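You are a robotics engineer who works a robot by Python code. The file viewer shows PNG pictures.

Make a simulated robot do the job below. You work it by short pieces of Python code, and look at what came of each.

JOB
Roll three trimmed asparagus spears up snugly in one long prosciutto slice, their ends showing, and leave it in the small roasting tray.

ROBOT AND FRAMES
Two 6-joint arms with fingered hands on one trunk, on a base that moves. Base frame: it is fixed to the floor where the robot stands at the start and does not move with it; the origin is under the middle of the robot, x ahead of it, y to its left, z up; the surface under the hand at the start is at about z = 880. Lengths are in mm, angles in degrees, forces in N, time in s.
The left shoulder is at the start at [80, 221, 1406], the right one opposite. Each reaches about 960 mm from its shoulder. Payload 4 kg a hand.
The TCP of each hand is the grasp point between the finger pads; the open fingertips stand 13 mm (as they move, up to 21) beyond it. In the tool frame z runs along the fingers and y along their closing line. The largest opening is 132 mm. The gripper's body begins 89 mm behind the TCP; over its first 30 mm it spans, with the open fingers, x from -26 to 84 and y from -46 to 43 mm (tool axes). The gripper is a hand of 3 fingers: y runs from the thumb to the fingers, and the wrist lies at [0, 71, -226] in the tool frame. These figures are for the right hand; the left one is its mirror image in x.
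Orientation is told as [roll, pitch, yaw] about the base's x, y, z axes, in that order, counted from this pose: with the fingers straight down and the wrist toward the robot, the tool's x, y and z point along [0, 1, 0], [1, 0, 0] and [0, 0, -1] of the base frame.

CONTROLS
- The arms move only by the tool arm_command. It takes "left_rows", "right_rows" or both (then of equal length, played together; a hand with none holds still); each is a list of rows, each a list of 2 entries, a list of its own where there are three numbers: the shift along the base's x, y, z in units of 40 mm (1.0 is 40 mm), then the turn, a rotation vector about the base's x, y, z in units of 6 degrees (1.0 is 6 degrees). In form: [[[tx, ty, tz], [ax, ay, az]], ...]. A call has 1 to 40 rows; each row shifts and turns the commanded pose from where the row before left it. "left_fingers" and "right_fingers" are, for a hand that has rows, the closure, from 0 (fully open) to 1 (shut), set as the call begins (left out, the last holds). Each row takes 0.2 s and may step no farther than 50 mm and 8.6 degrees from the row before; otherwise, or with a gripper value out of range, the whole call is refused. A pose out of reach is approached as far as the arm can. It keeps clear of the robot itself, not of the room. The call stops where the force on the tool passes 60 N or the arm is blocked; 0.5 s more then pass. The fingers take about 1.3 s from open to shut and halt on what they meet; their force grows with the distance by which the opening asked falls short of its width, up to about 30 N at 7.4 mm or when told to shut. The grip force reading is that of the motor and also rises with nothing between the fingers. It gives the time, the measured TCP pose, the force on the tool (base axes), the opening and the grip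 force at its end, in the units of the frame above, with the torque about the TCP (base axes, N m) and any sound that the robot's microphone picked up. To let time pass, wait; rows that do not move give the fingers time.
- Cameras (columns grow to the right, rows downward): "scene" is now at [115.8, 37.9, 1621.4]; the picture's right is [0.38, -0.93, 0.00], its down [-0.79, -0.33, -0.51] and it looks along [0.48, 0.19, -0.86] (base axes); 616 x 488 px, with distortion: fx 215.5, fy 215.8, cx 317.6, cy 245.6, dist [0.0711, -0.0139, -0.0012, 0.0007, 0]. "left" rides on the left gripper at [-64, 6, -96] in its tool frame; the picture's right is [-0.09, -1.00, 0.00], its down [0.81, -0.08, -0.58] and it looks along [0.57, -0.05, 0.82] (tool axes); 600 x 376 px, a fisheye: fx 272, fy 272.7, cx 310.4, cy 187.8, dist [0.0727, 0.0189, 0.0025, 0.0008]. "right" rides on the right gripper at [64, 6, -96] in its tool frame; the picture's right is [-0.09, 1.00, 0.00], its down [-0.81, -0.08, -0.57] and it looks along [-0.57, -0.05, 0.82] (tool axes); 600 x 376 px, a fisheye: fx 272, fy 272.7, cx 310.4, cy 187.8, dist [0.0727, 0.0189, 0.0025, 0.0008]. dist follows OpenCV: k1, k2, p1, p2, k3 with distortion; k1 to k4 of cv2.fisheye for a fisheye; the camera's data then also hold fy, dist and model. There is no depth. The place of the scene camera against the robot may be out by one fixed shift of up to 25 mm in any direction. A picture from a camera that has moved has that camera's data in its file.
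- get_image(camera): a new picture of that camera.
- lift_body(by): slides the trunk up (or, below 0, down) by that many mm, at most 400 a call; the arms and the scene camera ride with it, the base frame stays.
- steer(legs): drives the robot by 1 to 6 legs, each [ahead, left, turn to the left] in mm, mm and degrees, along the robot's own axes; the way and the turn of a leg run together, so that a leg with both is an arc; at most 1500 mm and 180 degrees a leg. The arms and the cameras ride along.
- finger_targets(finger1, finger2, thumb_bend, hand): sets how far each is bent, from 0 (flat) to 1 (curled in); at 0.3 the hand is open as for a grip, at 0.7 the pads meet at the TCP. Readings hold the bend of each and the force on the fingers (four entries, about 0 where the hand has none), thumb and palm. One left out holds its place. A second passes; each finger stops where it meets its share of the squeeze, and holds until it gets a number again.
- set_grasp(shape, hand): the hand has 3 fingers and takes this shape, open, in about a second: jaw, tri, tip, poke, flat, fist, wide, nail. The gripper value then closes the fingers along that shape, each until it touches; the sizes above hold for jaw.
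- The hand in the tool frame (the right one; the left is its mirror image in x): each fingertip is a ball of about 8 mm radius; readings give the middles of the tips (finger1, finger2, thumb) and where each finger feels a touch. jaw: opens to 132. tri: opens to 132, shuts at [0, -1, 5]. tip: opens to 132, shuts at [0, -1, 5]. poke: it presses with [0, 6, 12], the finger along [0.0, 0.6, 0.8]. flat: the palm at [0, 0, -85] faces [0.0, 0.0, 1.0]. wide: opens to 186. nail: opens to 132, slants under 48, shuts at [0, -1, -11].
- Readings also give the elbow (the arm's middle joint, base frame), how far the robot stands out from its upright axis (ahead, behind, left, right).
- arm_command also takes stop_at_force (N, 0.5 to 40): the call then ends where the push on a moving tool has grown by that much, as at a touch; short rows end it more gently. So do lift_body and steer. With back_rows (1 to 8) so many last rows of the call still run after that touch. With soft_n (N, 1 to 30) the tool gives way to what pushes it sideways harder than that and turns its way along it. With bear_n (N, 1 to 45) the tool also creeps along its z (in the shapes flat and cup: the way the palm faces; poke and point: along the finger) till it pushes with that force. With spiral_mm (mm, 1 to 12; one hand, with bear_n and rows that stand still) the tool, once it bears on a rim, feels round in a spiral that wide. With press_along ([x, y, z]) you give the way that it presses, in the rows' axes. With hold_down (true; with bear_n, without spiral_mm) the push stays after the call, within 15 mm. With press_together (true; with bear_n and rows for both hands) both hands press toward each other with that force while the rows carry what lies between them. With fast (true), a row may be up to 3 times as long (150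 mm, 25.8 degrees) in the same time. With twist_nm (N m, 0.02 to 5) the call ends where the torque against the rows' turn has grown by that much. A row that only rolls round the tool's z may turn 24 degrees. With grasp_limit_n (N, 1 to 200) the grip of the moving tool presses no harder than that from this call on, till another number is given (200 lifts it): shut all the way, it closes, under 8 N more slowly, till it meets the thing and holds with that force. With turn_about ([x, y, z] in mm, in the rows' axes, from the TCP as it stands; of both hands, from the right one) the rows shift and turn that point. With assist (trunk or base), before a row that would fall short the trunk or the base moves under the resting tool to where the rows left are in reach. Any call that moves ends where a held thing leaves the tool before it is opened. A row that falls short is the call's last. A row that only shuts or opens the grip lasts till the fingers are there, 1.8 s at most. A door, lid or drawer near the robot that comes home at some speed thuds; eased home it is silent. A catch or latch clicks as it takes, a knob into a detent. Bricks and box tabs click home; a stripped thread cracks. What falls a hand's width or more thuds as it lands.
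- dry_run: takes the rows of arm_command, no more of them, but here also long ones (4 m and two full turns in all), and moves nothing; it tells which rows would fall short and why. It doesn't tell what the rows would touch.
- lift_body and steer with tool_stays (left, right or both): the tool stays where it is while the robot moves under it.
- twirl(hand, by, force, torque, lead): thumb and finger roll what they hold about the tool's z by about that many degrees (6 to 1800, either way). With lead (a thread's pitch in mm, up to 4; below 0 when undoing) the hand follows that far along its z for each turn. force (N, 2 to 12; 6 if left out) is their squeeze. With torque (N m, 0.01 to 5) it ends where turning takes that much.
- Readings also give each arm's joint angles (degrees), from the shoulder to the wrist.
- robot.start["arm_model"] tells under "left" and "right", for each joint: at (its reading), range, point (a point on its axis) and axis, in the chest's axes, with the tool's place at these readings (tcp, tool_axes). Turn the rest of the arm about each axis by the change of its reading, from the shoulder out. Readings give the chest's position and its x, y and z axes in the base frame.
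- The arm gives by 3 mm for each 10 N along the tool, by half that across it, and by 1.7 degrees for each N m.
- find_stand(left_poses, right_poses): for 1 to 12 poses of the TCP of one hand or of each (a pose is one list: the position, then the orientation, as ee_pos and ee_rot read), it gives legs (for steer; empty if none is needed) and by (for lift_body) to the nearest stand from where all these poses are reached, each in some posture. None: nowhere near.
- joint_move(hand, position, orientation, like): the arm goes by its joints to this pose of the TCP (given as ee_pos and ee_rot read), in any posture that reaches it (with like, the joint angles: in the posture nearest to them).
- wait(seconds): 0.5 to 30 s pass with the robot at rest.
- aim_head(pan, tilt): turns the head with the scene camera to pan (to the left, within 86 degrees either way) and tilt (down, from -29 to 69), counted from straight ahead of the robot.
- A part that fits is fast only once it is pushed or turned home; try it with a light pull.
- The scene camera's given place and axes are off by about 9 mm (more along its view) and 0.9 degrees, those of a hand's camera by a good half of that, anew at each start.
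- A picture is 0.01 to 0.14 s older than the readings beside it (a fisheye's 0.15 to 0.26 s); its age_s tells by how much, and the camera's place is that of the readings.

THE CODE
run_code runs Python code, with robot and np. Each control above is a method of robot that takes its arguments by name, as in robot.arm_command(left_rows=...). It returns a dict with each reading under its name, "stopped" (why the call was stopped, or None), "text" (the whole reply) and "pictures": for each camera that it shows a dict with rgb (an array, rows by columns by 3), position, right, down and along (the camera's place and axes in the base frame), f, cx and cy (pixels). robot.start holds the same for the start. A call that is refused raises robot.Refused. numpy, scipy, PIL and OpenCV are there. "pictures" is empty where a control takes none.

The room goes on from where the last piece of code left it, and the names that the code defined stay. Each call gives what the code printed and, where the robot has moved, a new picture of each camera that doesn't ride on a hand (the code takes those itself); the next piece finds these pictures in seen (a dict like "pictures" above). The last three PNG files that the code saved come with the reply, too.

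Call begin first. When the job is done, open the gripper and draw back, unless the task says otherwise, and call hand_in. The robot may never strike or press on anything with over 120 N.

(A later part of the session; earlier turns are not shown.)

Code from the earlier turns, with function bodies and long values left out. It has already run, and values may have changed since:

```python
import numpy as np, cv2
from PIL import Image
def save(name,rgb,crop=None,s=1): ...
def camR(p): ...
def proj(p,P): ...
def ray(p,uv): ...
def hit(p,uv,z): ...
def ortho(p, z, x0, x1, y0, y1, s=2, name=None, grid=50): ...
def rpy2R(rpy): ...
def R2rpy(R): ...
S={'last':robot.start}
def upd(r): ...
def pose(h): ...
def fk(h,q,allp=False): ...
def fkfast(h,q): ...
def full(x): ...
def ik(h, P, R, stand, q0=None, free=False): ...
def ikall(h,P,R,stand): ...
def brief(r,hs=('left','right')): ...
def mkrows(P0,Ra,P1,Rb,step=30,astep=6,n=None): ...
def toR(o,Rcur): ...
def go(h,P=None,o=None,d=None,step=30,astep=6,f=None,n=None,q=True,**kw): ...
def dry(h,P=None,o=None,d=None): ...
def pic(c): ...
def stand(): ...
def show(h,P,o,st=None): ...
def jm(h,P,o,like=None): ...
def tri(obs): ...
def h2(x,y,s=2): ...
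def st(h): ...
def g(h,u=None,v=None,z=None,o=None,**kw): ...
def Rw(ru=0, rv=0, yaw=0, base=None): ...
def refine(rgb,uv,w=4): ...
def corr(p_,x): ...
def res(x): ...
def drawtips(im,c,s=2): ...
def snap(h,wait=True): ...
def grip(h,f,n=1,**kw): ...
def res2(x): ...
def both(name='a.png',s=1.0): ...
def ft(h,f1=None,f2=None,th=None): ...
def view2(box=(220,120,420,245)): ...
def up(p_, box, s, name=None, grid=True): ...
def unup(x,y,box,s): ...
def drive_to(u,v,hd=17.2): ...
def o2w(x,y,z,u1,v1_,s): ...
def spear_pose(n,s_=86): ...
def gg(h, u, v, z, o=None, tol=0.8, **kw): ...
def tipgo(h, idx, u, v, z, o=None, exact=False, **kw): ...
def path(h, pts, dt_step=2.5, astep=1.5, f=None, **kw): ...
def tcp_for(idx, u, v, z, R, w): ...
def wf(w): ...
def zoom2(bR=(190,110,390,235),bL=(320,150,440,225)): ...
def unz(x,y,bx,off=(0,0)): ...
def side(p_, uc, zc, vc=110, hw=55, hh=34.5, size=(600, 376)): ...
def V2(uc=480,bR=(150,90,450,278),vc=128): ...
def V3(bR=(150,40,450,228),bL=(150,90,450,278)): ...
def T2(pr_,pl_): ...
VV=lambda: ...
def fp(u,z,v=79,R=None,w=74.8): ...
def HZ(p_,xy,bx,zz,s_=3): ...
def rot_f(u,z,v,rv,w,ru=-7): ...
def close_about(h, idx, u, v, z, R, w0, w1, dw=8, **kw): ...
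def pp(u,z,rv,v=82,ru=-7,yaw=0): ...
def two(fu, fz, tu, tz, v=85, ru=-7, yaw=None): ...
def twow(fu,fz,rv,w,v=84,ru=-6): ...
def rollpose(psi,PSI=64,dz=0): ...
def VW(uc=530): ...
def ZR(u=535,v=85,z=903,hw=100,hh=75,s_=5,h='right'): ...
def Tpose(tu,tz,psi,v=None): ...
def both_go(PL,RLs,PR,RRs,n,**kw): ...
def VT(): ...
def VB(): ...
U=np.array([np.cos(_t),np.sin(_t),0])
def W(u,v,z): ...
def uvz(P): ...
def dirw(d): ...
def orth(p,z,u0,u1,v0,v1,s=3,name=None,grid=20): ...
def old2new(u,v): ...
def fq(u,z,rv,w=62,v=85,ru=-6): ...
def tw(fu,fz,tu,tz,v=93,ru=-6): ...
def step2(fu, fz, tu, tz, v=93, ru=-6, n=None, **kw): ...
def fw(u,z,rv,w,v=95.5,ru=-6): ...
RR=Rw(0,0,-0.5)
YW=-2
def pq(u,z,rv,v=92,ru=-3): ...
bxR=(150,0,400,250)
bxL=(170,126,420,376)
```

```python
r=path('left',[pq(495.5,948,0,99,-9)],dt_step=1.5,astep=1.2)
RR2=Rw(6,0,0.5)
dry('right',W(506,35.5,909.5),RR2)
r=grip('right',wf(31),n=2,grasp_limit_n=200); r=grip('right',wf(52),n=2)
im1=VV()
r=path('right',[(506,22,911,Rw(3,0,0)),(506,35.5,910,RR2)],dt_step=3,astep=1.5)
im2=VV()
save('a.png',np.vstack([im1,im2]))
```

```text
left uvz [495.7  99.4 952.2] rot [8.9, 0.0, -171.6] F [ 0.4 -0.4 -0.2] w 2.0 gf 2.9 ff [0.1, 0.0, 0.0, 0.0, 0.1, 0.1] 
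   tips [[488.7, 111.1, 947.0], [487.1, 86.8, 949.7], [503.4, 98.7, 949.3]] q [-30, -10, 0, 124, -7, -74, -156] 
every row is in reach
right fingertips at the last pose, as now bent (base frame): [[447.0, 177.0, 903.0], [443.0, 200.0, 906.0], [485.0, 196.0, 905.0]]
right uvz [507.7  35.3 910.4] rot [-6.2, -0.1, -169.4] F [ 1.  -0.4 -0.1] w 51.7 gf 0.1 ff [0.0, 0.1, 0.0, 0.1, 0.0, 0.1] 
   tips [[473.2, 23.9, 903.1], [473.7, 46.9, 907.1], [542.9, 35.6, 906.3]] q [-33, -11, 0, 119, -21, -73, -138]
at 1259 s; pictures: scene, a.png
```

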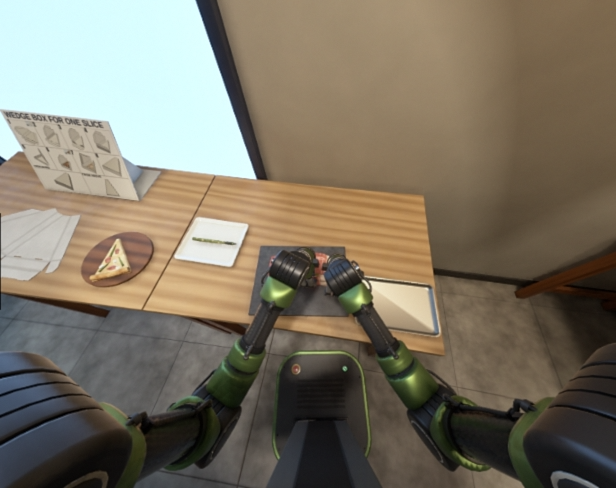

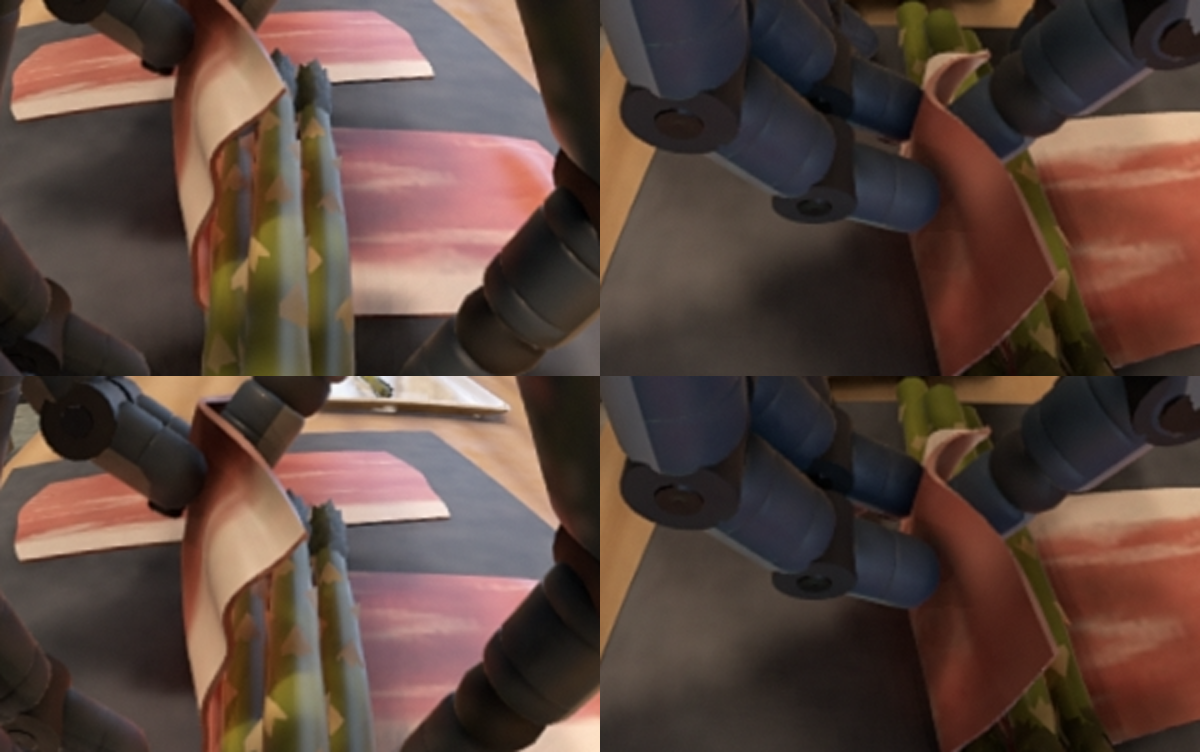

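```python
f0=S['R']['rgb'][::-1,::-1].copy()
r=gg('right',508.5,35.5,909.2,RR2,n=2)
r=grip('right',wf(38),n=2,grasp_limit_n=4)
r=grip('right',0.9,n=8,grasp_limit_n=4)
im1=VV(); st('right')
save('a.png',np.hstack([f0,S['R']['rgb'][::-1,::-1]])); save('b.png',im1)
```

```text
right uvz [509.2  35.9 909.8] rot [-6.4, -0.3, -168.9] F [ 1.  -0.9  2.7] w 24.3 gf 3.6 ff [2.3, 0.0, 0.1, 0.0, 4.9, 0.1] 
   tips [[490.1, 23.8, 903.8], [489.9, 48.0, 907.3], [531.1, 36.5, 906.3]] q [-32, -11, 0, 118, -20, -72, -139]
at 1270 s; pictures: scene, a.png, b.png
```

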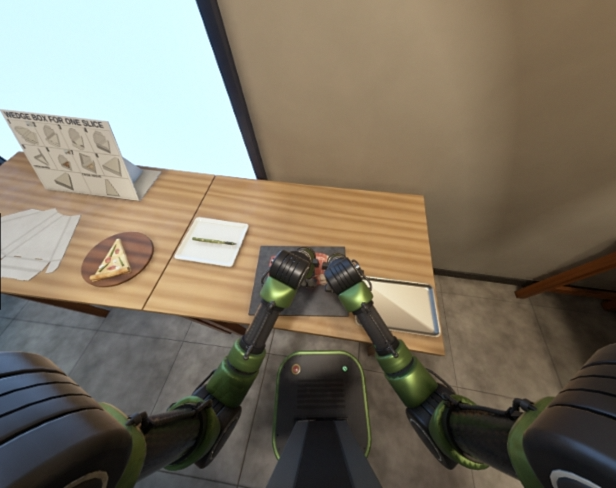

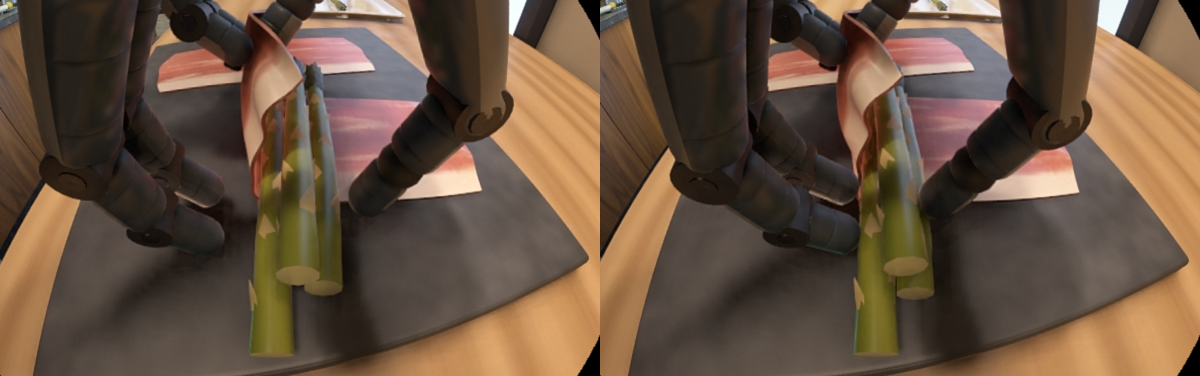

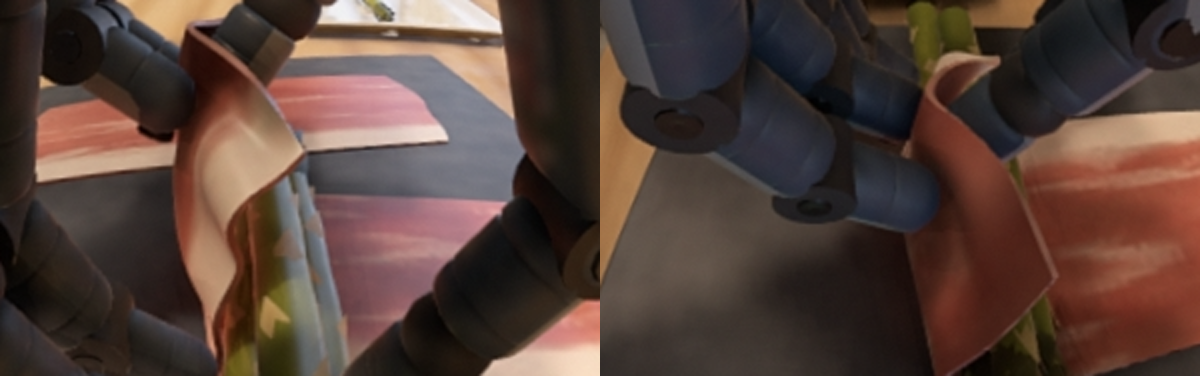

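```python
r=g('right',509.2,35.9,910.3,pose('right')[1],n=2)
im1=VV()
save('a.png',np.vstack([orth(S['R'],899.5,470,560,-30,200,4),orth(S['L'],899.5,470,560,-30,200,4)]))
save('b.png',up(S['R'],(200,100,400,300),4))
```

```text
right uvz [509.2  35.9 909.9] rot [-6.4, -0.2, -168.9] F [ 0.9 -0.9  3.2] w 24.3 gf 4.3 ff [2.2, 0.1, 0.0, 0.1, 5.0, 0.1] 
   tips [[490.3, 23.8, 903.9], [490.0, 48.0, 907.3], [531.2, 36.5, 906.4]] q [-32, -11, 0, 118, -20, -72, -139]
at 1275 s; pictures: scene, a.png, b.png
```

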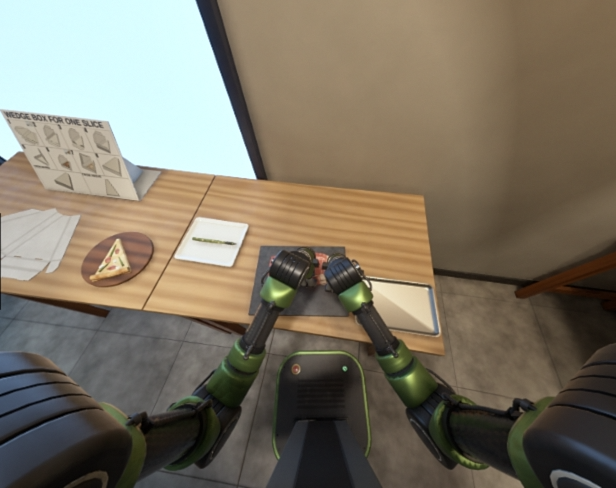

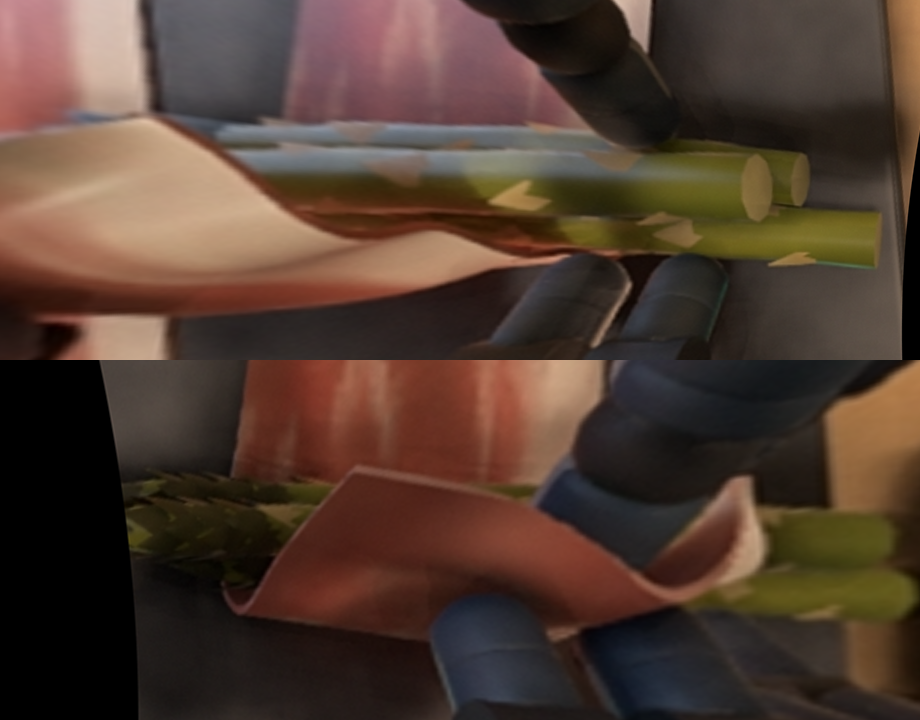

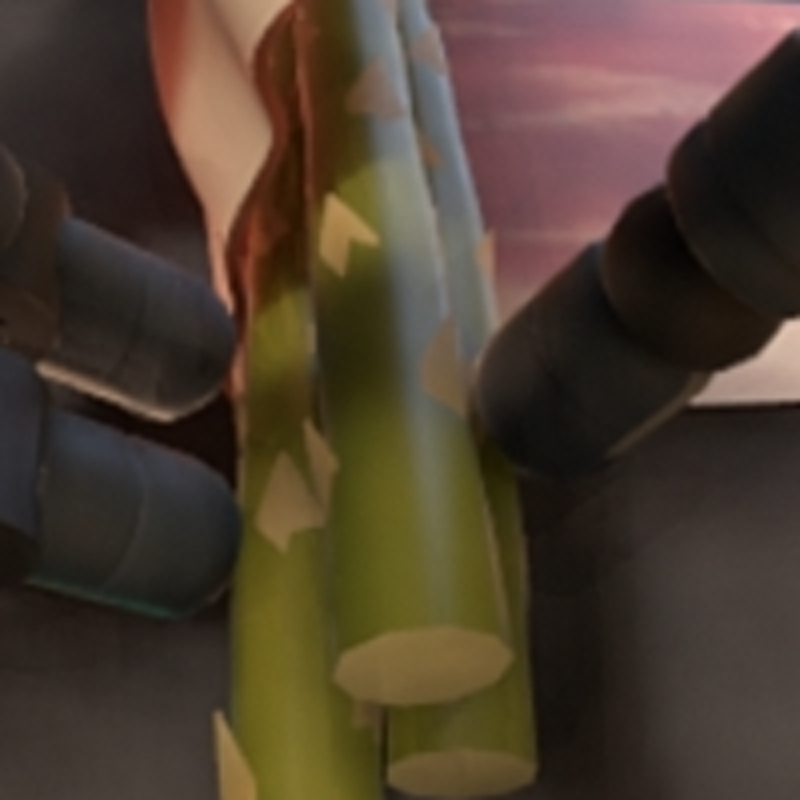

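```python
YW=-3
def pq(u,z,rv,v=99,ru=-9): return pp(u,z,rv,v-0.05*(u-510),ru,YW)
q_=pq(532,931.5,35); dry('left',W(*q_[:3]),q_[3])
r=path('left',[pq(512,946.5,12),pq(524,940.5,25),pq(531.5,932,35)],dt_step=3,astep=2.2)
im1=VV()
save('a.png',im1)
save('b.png',np.hstack([S['R']['rgb'][::-1,::-1],S['L']['rgb'][::-1,::-1][:,::-1]]))
```

```text
every row is in reach
left fingertips at the last pose, as now bent (base frame): [[471.0, 269.0, 934.0], [476.0, 246.0, 937.0], [487.0, 259.0, 928.0]]
left uvz [533.3  99.  935.6] rot [8.7, -35.4, -172.0] F [-0.4 -0.5  1. ] w 2.0 gf 2.9 ff [0.0, 0.0, 0.0, 0.0, 0.0, 0.0] 
   tips [[524.7, 110.9, 935.7], [524.4, 86.7, 937.0], [537.9, 98.4, 928.8]] q [-22, 15, 0, 92, 5, -101, -160]
at 1283 s; pictures: scene, a.png, b.png
```

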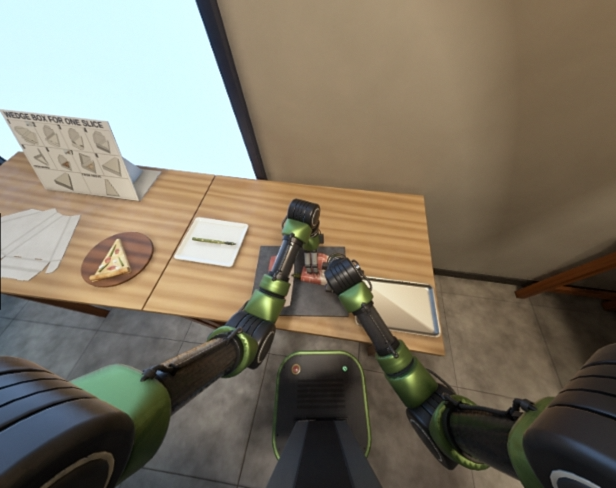

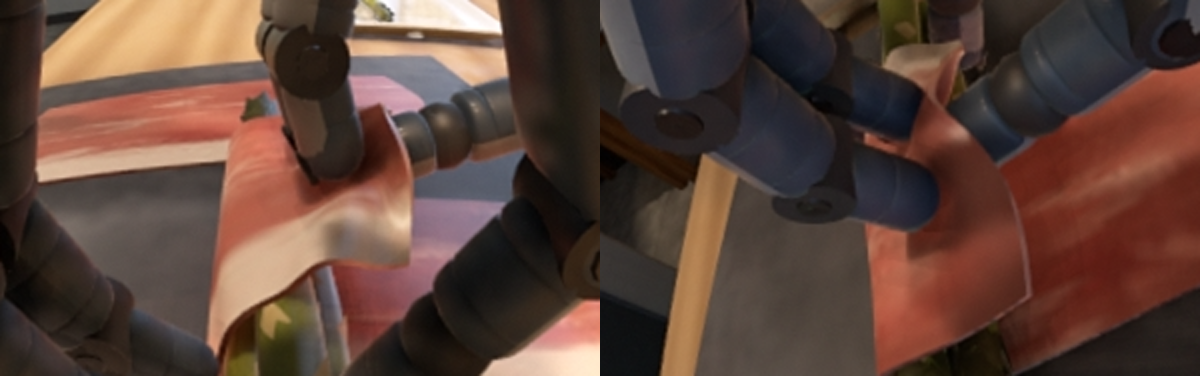

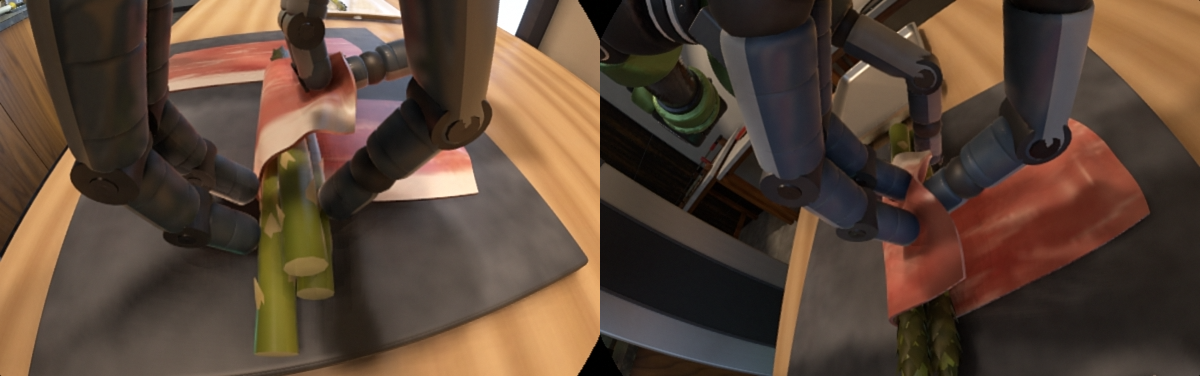

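```python
Rn=pose('left')[1]; c_=uvz(pose('left')[0])
r=g('left',c_[0]+2,c_[1],c_[2]-1.5,Rn,n=3,f=wf(12),grasp_limit_n=200,quiet=True)
r=g('left',c_[0]+7,c_[1],c_[2]-3,Rn,n=3,f=wf(26),quiet=True)
r=g('left',c_[0]+13,c_[1],c_[2]-2,Rn,n=3,f=wf(36))
im1=VV()
r=path('left',[(565,97,950,Rw(-7,20,YW)),(595,92,950,Rw(-3,3,YW))],dt_step=6,astep=3)
im2=VV()
save('a.png',np.vstack([im1,im2]))
save('b.png',orth(S['L'],892.7,480,665,10,170,4.5))
```

```text
left uvz [547.5  98.4 931.2] rot [8.7, -35.3, -172.0] F [-0.2  0.4  0.7] w 34.7 gf 0.1 ff [0.0, 0.0, 0.0, 0.1, 0.0, 0.0] 
   tips [[522.3, 110.9, 939.3], [523.3, 86.9, 942.5], [566.8, 97.5, 912.6]] q [-22, 17, 0, 89, 6, -100, -161] 
left uvz [594.9  91.9 951.3] rot [3.2, -2.8, -172.7] F [-0.4 -0.1  0. ] w 34.8 gf 0.0 ff [0.1, 0.0, 0.0, 0.0, 0.0, 0.1] 
   tips [[569.6, 105.4, 945.5], [568.1, 81.2, 946.9], [621.1, 90.7, 946.0]] q [-28, 7, 0, 107, -9, -77, -162]
at 1295 s; pictures: scene, a.png, b.png
```

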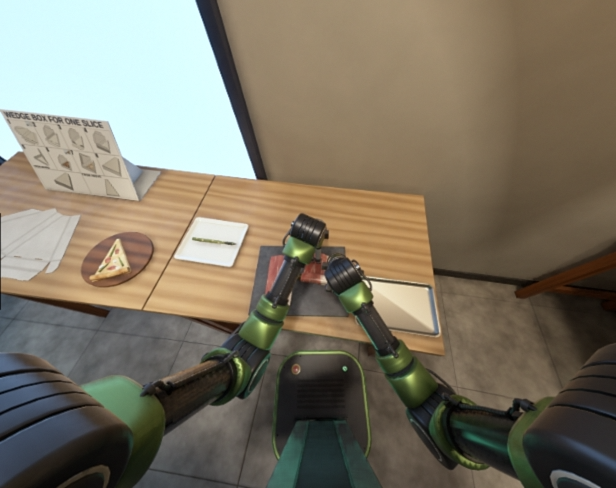

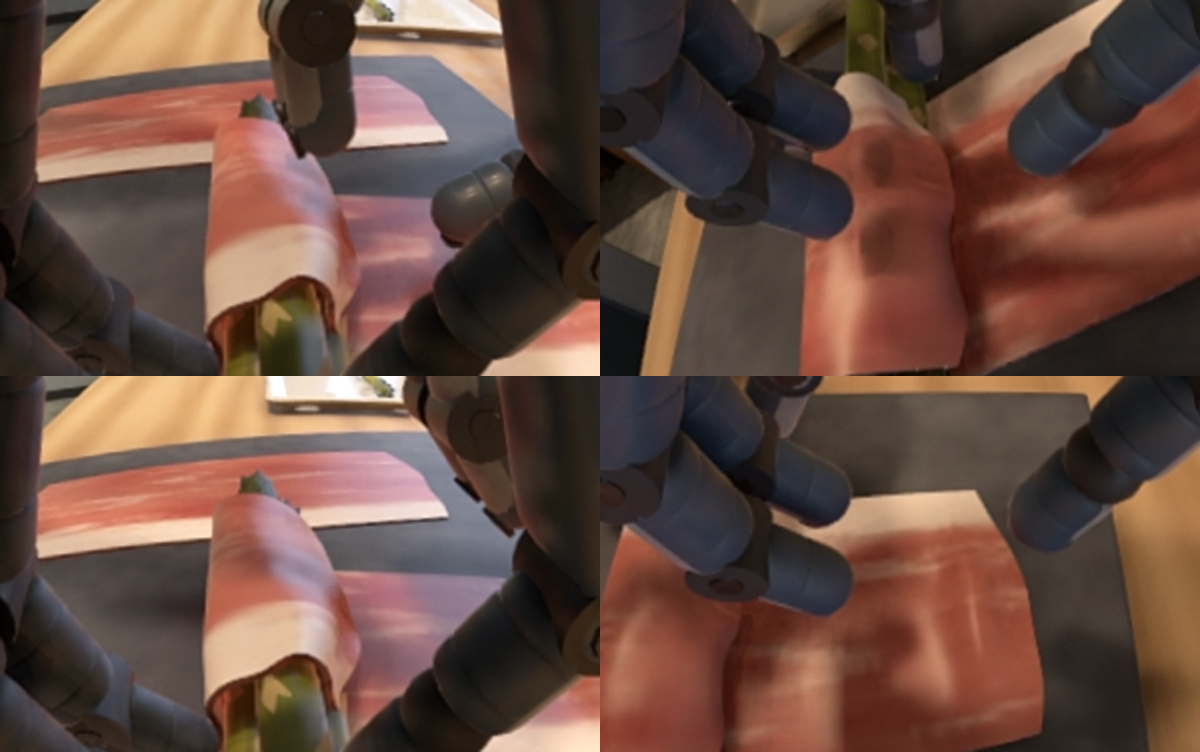

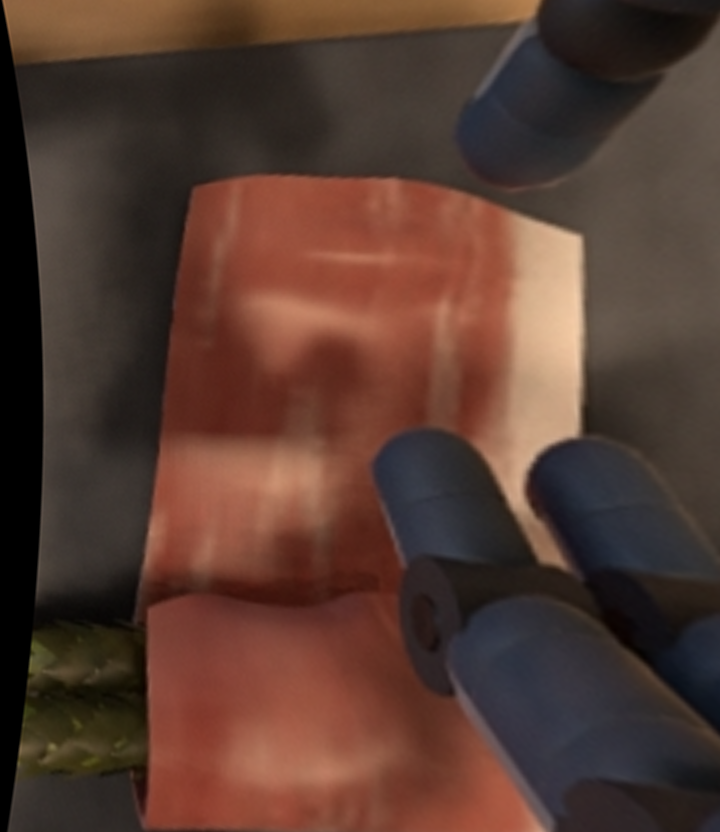

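```python
RT=Rw(-1,0.9,-3)
r=g('left',604.5,86,925,RT,step=6,f=wf(34),quiet=True)
r=gg('left',604.5,86,912.5,RT,step=3)
r=g('left',604.5,86,903,RT,step=0.9,stop_at_force=1.5,quiet=True)
r=upd(robot.arm_command(left_rows=[[[0,0,0],[0,0,0]]]*9,bear_n=6)); r=upd(robot.wait(seconds=1)); st('left')
save('a.png',VT())
```

```text
left uvz [605.9  84.9 907.9] rot [1.1, -1.1, -172.7] F [ 0.7  0.1 -0.1] w 33.2 gf 0.0 ff [0.0, 0.0, 0.0, 0.0, 0.1, 0.0] 
   tips [[581.5, 97.5, 903.0], [580.5, 74.6, 902.3], [631.9, 83.4, 903.5]] q [-29, 7, 0, 100, -12, -69, -160] STOP stopped in row 8 (left hand): the force on the tool changed by as much as was asked; the commanded pose now lies on the row's line, as far along as the tool got
left uvz [605.9  86.6 906.4] rot [0.8, -1.0, -172.8] F [-1.5  1.3  5.1] w 34.6 gf 0.0 ff [0.0, 0.0, 0.1, 0.0, 1.4, 0.0] 
   tips [[581.5, 99.3, 901.5], [580.3, 76.3, 902.0], [631.9, 85.1, 902.0]] q [-30, 7, 0, 99, -12, -69, -159]
at 1309 s; pictures: scene, a.png
```

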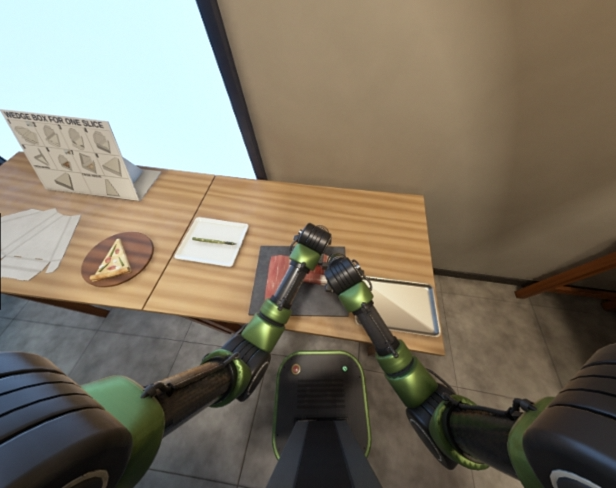

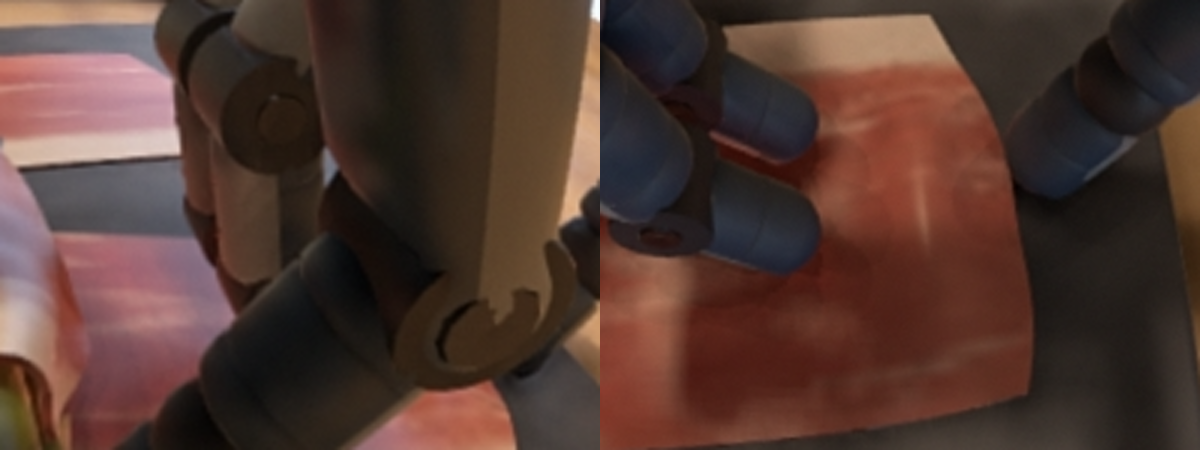

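```python
RT=Rw(-1,1.7,-3)
r=go('left',None,RT,n=6,bear_n=7,q=False); st('left')
if S['last']['left_finger forces'][4]>2.3:
    r=go('left',d=-U*1,n=4,f=wf(22),bear_n=6.5,grasp_limit_n=7.5,q=False); st('left')
save('a.png',VT())
```

```text
left uvz [606.4  86.5 906.2] rot [0.9, -1.5, -172.2] F [-1.3  1.7  6.8] w 35.0 gf 0.0 ff [0.1, 0.0, 0.1, 0.0, 2.4, 0.0] 
   tips [[581.8, 99.0, 901.5], [580.9, 75.9, 902.0], [632.4, 85.3, 901.6]] q [-30, 7, 0, 99, -13, -69, -159] 
left uvz [604.9  85.7 906.6] rot [0.8, -1.7, -172.1] F [-1.6 -0.9  7.7] w 20.3 gf 0.8 ff [0.1, 0.1, 0.0, 0.1, 0.0, 0.1] 
   tips [[586.2, 99.0, 901.9], [589.6, 74.5, 902.2], [622.4, 84.2, 902.9]] q [-30, 7, 0, 99, -13, -70, -159]
at 1316 s; pictures: scene, a.png
```

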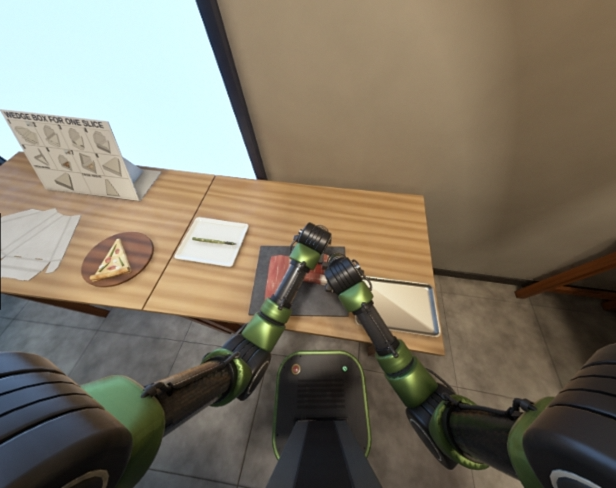

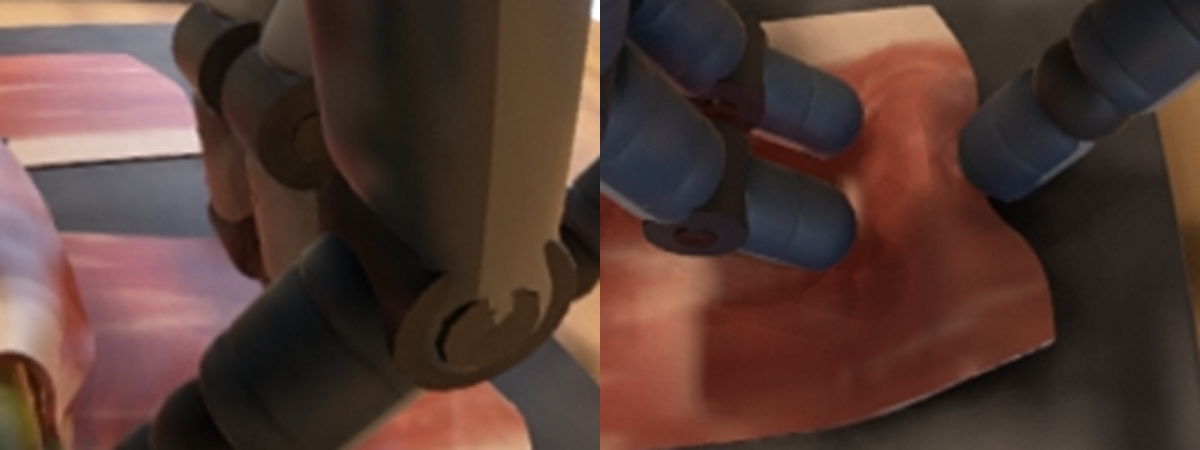

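```python
import inspect
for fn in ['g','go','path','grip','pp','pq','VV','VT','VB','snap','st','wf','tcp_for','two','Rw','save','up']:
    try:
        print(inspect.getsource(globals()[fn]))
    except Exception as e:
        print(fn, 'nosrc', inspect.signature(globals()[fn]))
st('left'); st('right')
VT()
```

```text
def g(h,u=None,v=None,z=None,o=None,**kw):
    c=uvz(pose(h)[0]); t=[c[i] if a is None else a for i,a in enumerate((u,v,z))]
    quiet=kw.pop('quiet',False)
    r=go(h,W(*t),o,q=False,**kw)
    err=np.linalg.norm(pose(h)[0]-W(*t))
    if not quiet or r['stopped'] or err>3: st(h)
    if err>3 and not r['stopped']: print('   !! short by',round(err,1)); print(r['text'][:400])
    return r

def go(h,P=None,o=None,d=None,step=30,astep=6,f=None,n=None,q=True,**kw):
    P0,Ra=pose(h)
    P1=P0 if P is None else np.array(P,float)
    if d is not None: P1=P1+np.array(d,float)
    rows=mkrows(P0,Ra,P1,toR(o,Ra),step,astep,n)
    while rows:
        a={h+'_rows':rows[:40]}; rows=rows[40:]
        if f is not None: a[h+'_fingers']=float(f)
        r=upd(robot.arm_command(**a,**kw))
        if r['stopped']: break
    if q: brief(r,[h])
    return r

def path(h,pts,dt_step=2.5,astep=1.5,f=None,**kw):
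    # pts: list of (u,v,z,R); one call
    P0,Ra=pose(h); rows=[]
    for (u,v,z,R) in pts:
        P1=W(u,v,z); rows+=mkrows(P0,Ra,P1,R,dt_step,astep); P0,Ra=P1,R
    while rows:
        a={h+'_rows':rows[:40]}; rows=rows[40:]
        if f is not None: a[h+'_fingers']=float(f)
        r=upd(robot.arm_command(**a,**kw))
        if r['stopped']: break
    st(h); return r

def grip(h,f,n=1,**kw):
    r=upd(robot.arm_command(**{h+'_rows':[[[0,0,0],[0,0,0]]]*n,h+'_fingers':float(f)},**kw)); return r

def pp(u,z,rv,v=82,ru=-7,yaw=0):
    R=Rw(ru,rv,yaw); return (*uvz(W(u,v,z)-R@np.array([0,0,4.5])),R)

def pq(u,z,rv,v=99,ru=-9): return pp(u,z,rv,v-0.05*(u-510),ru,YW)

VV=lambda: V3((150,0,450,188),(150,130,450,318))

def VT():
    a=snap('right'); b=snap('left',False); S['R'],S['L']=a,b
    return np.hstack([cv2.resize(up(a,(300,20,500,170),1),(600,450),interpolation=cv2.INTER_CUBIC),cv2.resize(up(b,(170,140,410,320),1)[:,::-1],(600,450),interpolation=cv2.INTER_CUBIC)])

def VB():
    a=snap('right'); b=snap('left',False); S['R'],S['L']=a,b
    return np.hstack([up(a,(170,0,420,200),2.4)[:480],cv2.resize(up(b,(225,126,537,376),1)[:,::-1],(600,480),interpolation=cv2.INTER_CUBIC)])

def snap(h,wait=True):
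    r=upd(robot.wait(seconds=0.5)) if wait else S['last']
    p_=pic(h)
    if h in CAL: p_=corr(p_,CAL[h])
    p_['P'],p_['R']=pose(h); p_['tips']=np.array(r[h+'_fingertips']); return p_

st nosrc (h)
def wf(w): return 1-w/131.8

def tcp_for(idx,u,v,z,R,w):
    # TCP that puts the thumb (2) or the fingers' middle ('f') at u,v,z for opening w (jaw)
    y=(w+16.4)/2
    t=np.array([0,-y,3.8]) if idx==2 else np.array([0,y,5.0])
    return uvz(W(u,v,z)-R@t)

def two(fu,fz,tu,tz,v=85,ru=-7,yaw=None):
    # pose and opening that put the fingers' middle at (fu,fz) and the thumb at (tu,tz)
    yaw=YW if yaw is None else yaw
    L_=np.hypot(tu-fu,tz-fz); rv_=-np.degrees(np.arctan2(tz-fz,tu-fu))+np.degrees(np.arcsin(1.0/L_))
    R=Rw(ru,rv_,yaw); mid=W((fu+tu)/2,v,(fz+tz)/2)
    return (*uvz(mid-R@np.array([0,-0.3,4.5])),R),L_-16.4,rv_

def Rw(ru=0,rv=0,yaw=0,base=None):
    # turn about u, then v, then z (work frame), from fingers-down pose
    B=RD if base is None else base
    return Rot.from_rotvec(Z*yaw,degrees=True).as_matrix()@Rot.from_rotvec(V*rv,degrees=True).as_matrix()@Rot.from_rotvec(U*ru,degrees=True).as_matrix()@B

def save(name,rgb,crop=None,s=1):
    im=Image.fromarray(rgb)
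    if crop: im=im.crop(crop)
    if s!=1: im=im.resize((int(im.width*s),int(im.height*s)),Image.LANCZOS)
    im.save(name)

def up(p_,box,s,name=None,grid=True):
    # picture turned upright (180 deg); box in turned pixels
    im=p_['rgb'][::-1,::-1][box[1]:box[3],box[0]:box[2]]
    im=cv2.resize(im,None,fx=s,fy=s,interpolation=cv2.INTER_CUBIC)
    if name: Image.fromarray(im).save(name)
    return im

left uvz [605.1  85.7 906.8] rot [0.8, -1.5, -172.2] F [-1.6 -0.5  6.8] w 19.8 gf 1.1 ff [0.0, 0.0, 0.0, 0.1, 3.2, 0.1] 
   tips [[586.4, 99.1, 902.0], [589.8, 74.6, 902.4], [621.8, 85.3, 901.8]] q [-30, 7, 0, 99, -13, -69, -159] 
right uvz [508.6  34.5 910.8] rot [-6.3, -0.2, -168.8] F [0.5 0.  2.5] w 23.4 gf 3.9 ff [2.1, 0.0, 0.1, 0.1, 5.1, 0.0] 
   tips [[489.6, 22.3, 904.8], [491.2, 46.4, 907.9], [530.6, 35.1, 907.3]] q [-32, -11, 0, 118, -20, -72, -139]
at 1319 s; pictures: scene
```

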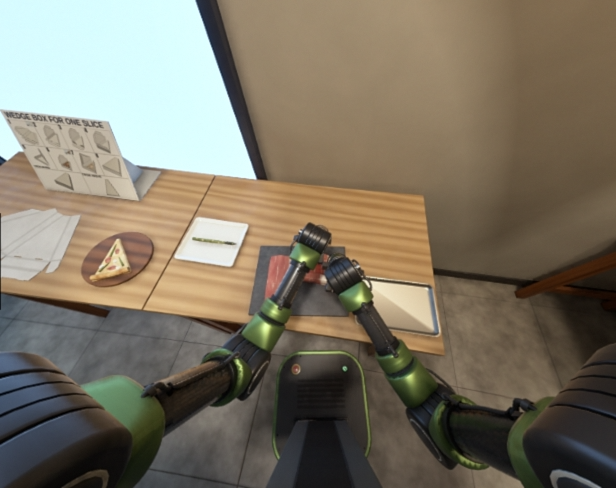

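```python
Image.fromarray(VT()).save('a.png')
Image.fromarray(np.hstack([up(S['R'],(0,0,600,376),1.3),up(S['L'],(0,0,600,376),1.3)])).save('b.png')
```

```text
at 1322 s; pictures: scene, a.png, b.png
```

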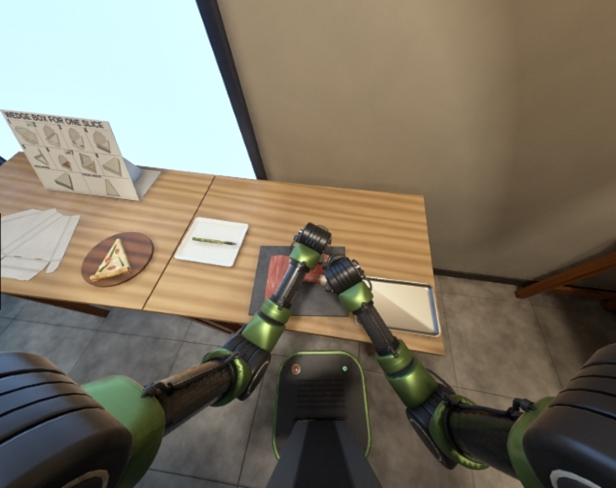

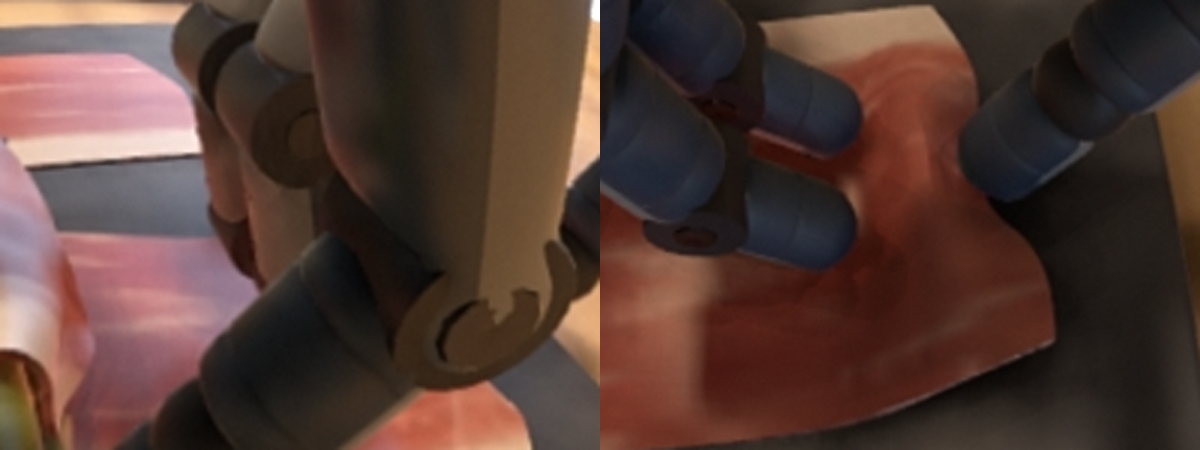

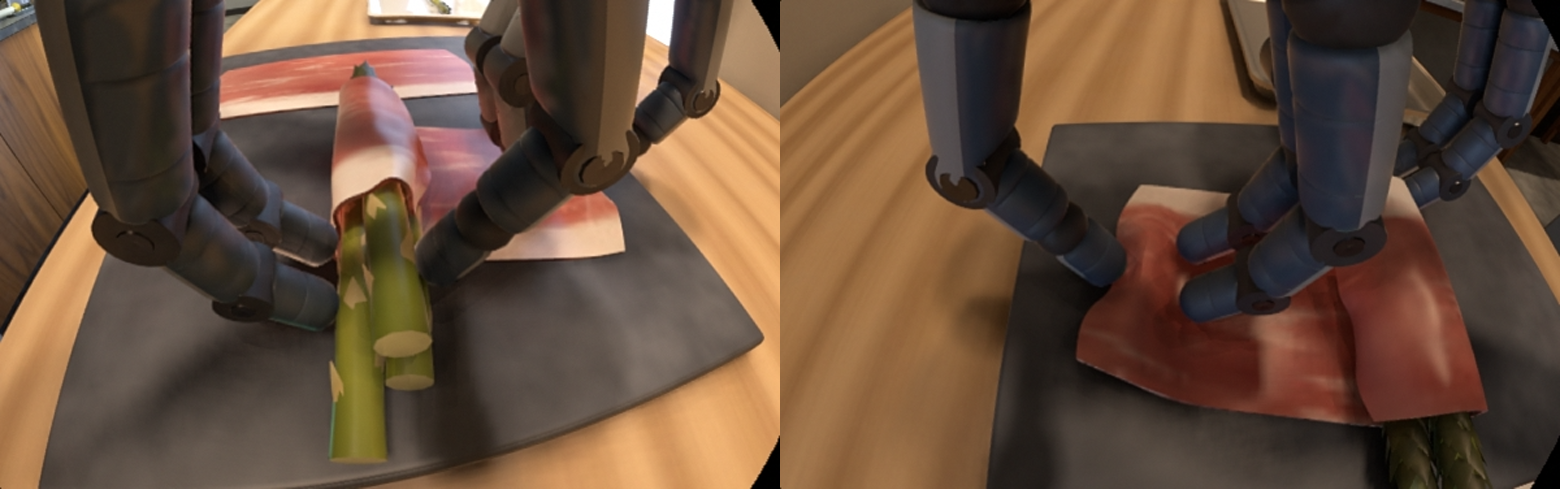

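```python
r=go('left',d=-U*3,n=5,f=wf(7),bear_n=4,grasp_limit_n=6,q=False); st('left')
a=VT()
r=grip('left',1.0,n=6,grasp_limit_n=3); st('left')
b=VT()
Image.fromarray(np.vstack([a,b])).save('a.png')
```

```text
left uvz [601.9  86.3 905.8] rot [0.7, -1.6, -172.1] F [-1.3  0.1  3.2] w 16.1 gf 5.6 ff [0.1, 0.1, 0.0, 0.0, 0.1, 0.1] 
   tips [[587.9, 98.7, 902.3], [589.8, 74.4, 902.5], [613.8, 85.8, 903.4]] q [-30, 7, 0, 99, -13, -70, -159] 
left uvz [602.   86.4 906.6] rot [0.7, -1.7, -172.0] F [-2.6 -0.2  6. ] w 9.2 gf 2.9 ff [0.0, 0.1, 0.1, 0.0, 0.0, 0.0] 
   tips [[588.9, 98.7, 901.9], [592.2, 74.5, 902.5], [611.8, 86.1, 902.9]] q [-30, 7, 0, 99, -13, -70, -159]
at 1329 s; pictures: scene, a.png
```

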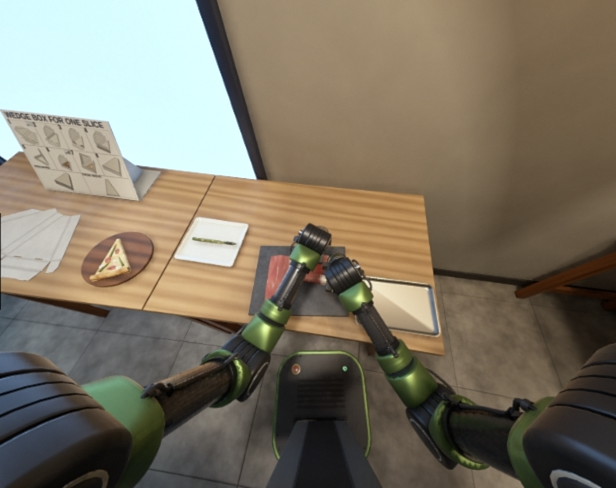

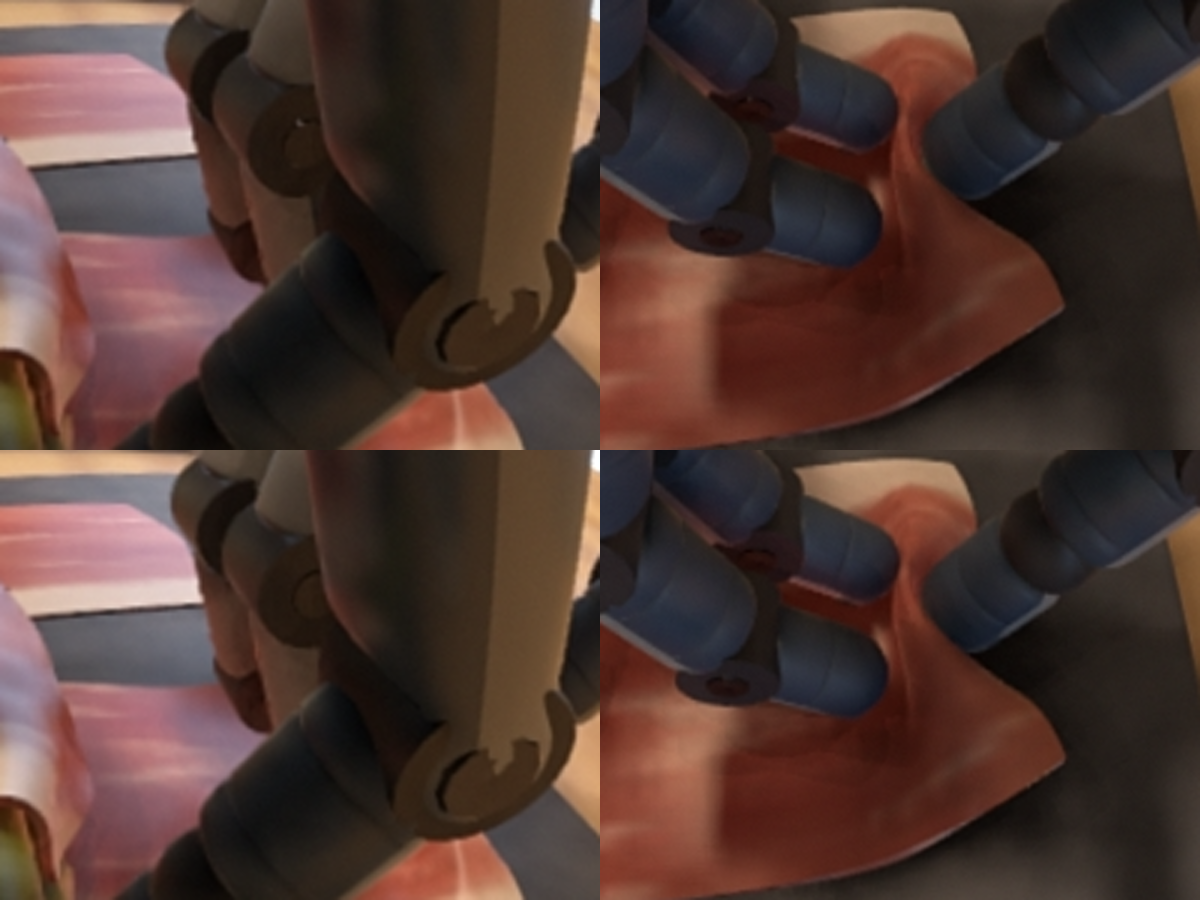

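```python
RT=Rw(-1,1.7,-3)
g('left',602,86,908.5,RT,n=3,f=1.0,grasp_limit_n=3.5)
r=grip('left',1.0,n=6,grasp_limit_n=3.5); st('left')
a=VT()
Image.fromarray(a).save('a.png')
```

```text
left uvz [600.   86.1 906.3] rot [1.3, -1.7, -172.5] F [-0.9  0.4  2.6] w 8.3 gf 3.0 ff [0.1, 0.0, 0.0, 0.0, 0.1, 0.0] 
   tips [[588.5, 98.1, 902.0], [591.3, 74.2, 903.2], [609.8, 85.7, 902.6]] q [-30, 6, 0, 100, -12, -70, -159] 
left uvz [599.7  85.9 906.6] rot [1.3, -1.7, -172.5] F [-1.9  0.6  3.5] w 4.6 gf 3.2 ff [0.0, 0.0, 0.0, 0.0, 0.0, 0.0] 
   tips [[590.5, 99.0, 901.2], [590.9, 73.6, 901.7], [608.2, 86.4, 904.2]] q [-30, 6, 0, 100, -12, -70, -159]
at 1337 s; pictures: scene, a.png
```

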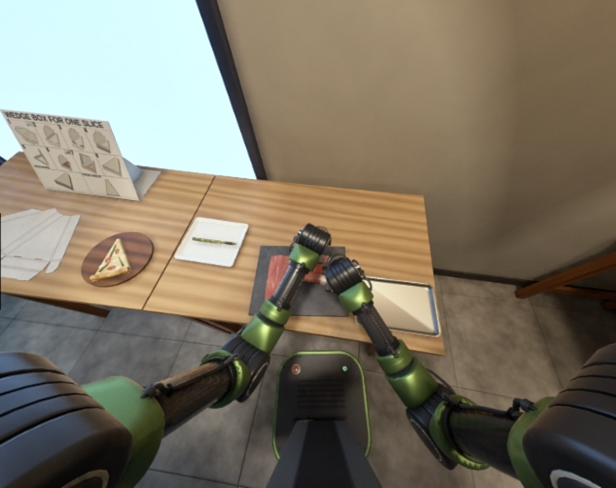

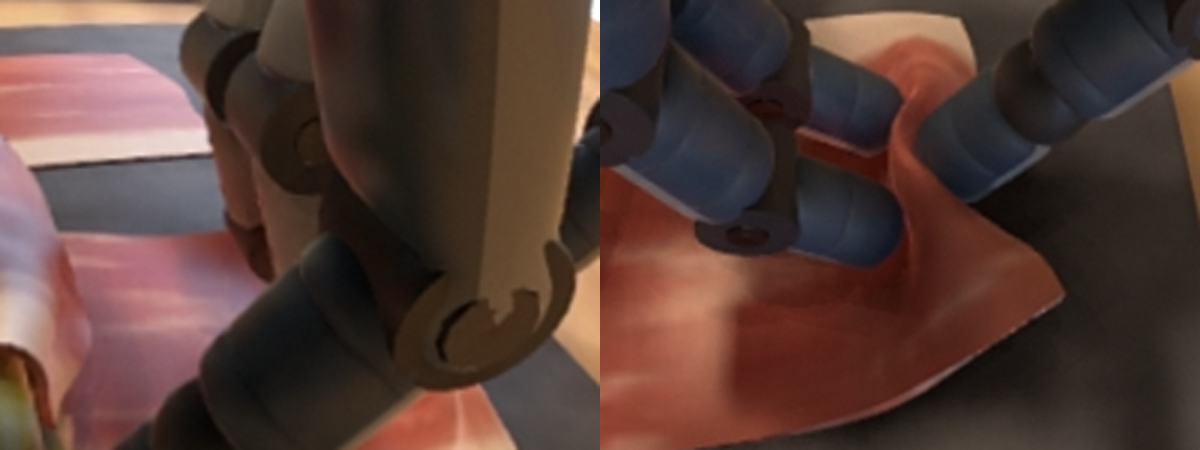

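```python
path('left',[(599,86,911,RT)],dt_step=1.5,f=1.0,grasp_limit_n=3.5)
r=grip('left',1.0,n=4,grasp_limit_n=3.5); st('left')
path('left',[(596.5,86.3,921,RT)],dt_step=2,f=1.0)
a=VT()
Image.fromarray(a).save('a.png')
Image.fromarray(np.hstack([up(S['R'],(0,0,600,376),1.3),up(S['L'],(0,0,600,376),1.3)])).save('b.png')
```

```text
left uvz [600.1  86.1 910.8] rot [1.2, -1.7, -172.7] F [-0.9 -1.1  0.1] w 4.6 gf 3.1 ff [0.0, 0.0, 0.0, 0.1, 0.0, 0.1] 
   tips [[591.1, 99.4, 906.6], [591.3, 73.9, 905.9], [608.6, 86.6, 908.4]] q [-30, 6, 0, 100, -12, -70, -160] 
left uvz [600.2  86.3 910.8] rot [1.2, -1.7, -172.7] F [-0.3  0.1 -0.2] w 4.6 gf 3.7 ff [0.0, 0.0, 0.1, 0.0, 0.1, 0.0] 
   tips [[591.2, 99.6, 906.6], [591.3, 74.1, 905.9], [608.6, 86.8, 908.4]] q [-30, 6, 0, 100, -12, -70, -160] 
left uvz [595.8  85.3 920.4] rot [0.9, -1.7, -172.7] F [-0.2  0.2  0.6] w 4.7 gf 3.4 ff [0.1, 0.0, 0.0, 0.0, 0.1, 0.1] 
   tips [[588.1, 98.0, 915.6], [587.1, 73.7, 916.8], [604.3, 85.8, 918.0]] q [-30, 6, 0, 102, -12, -72, -160]
at 1344 s; pictures: scene, a.png, b.png
```

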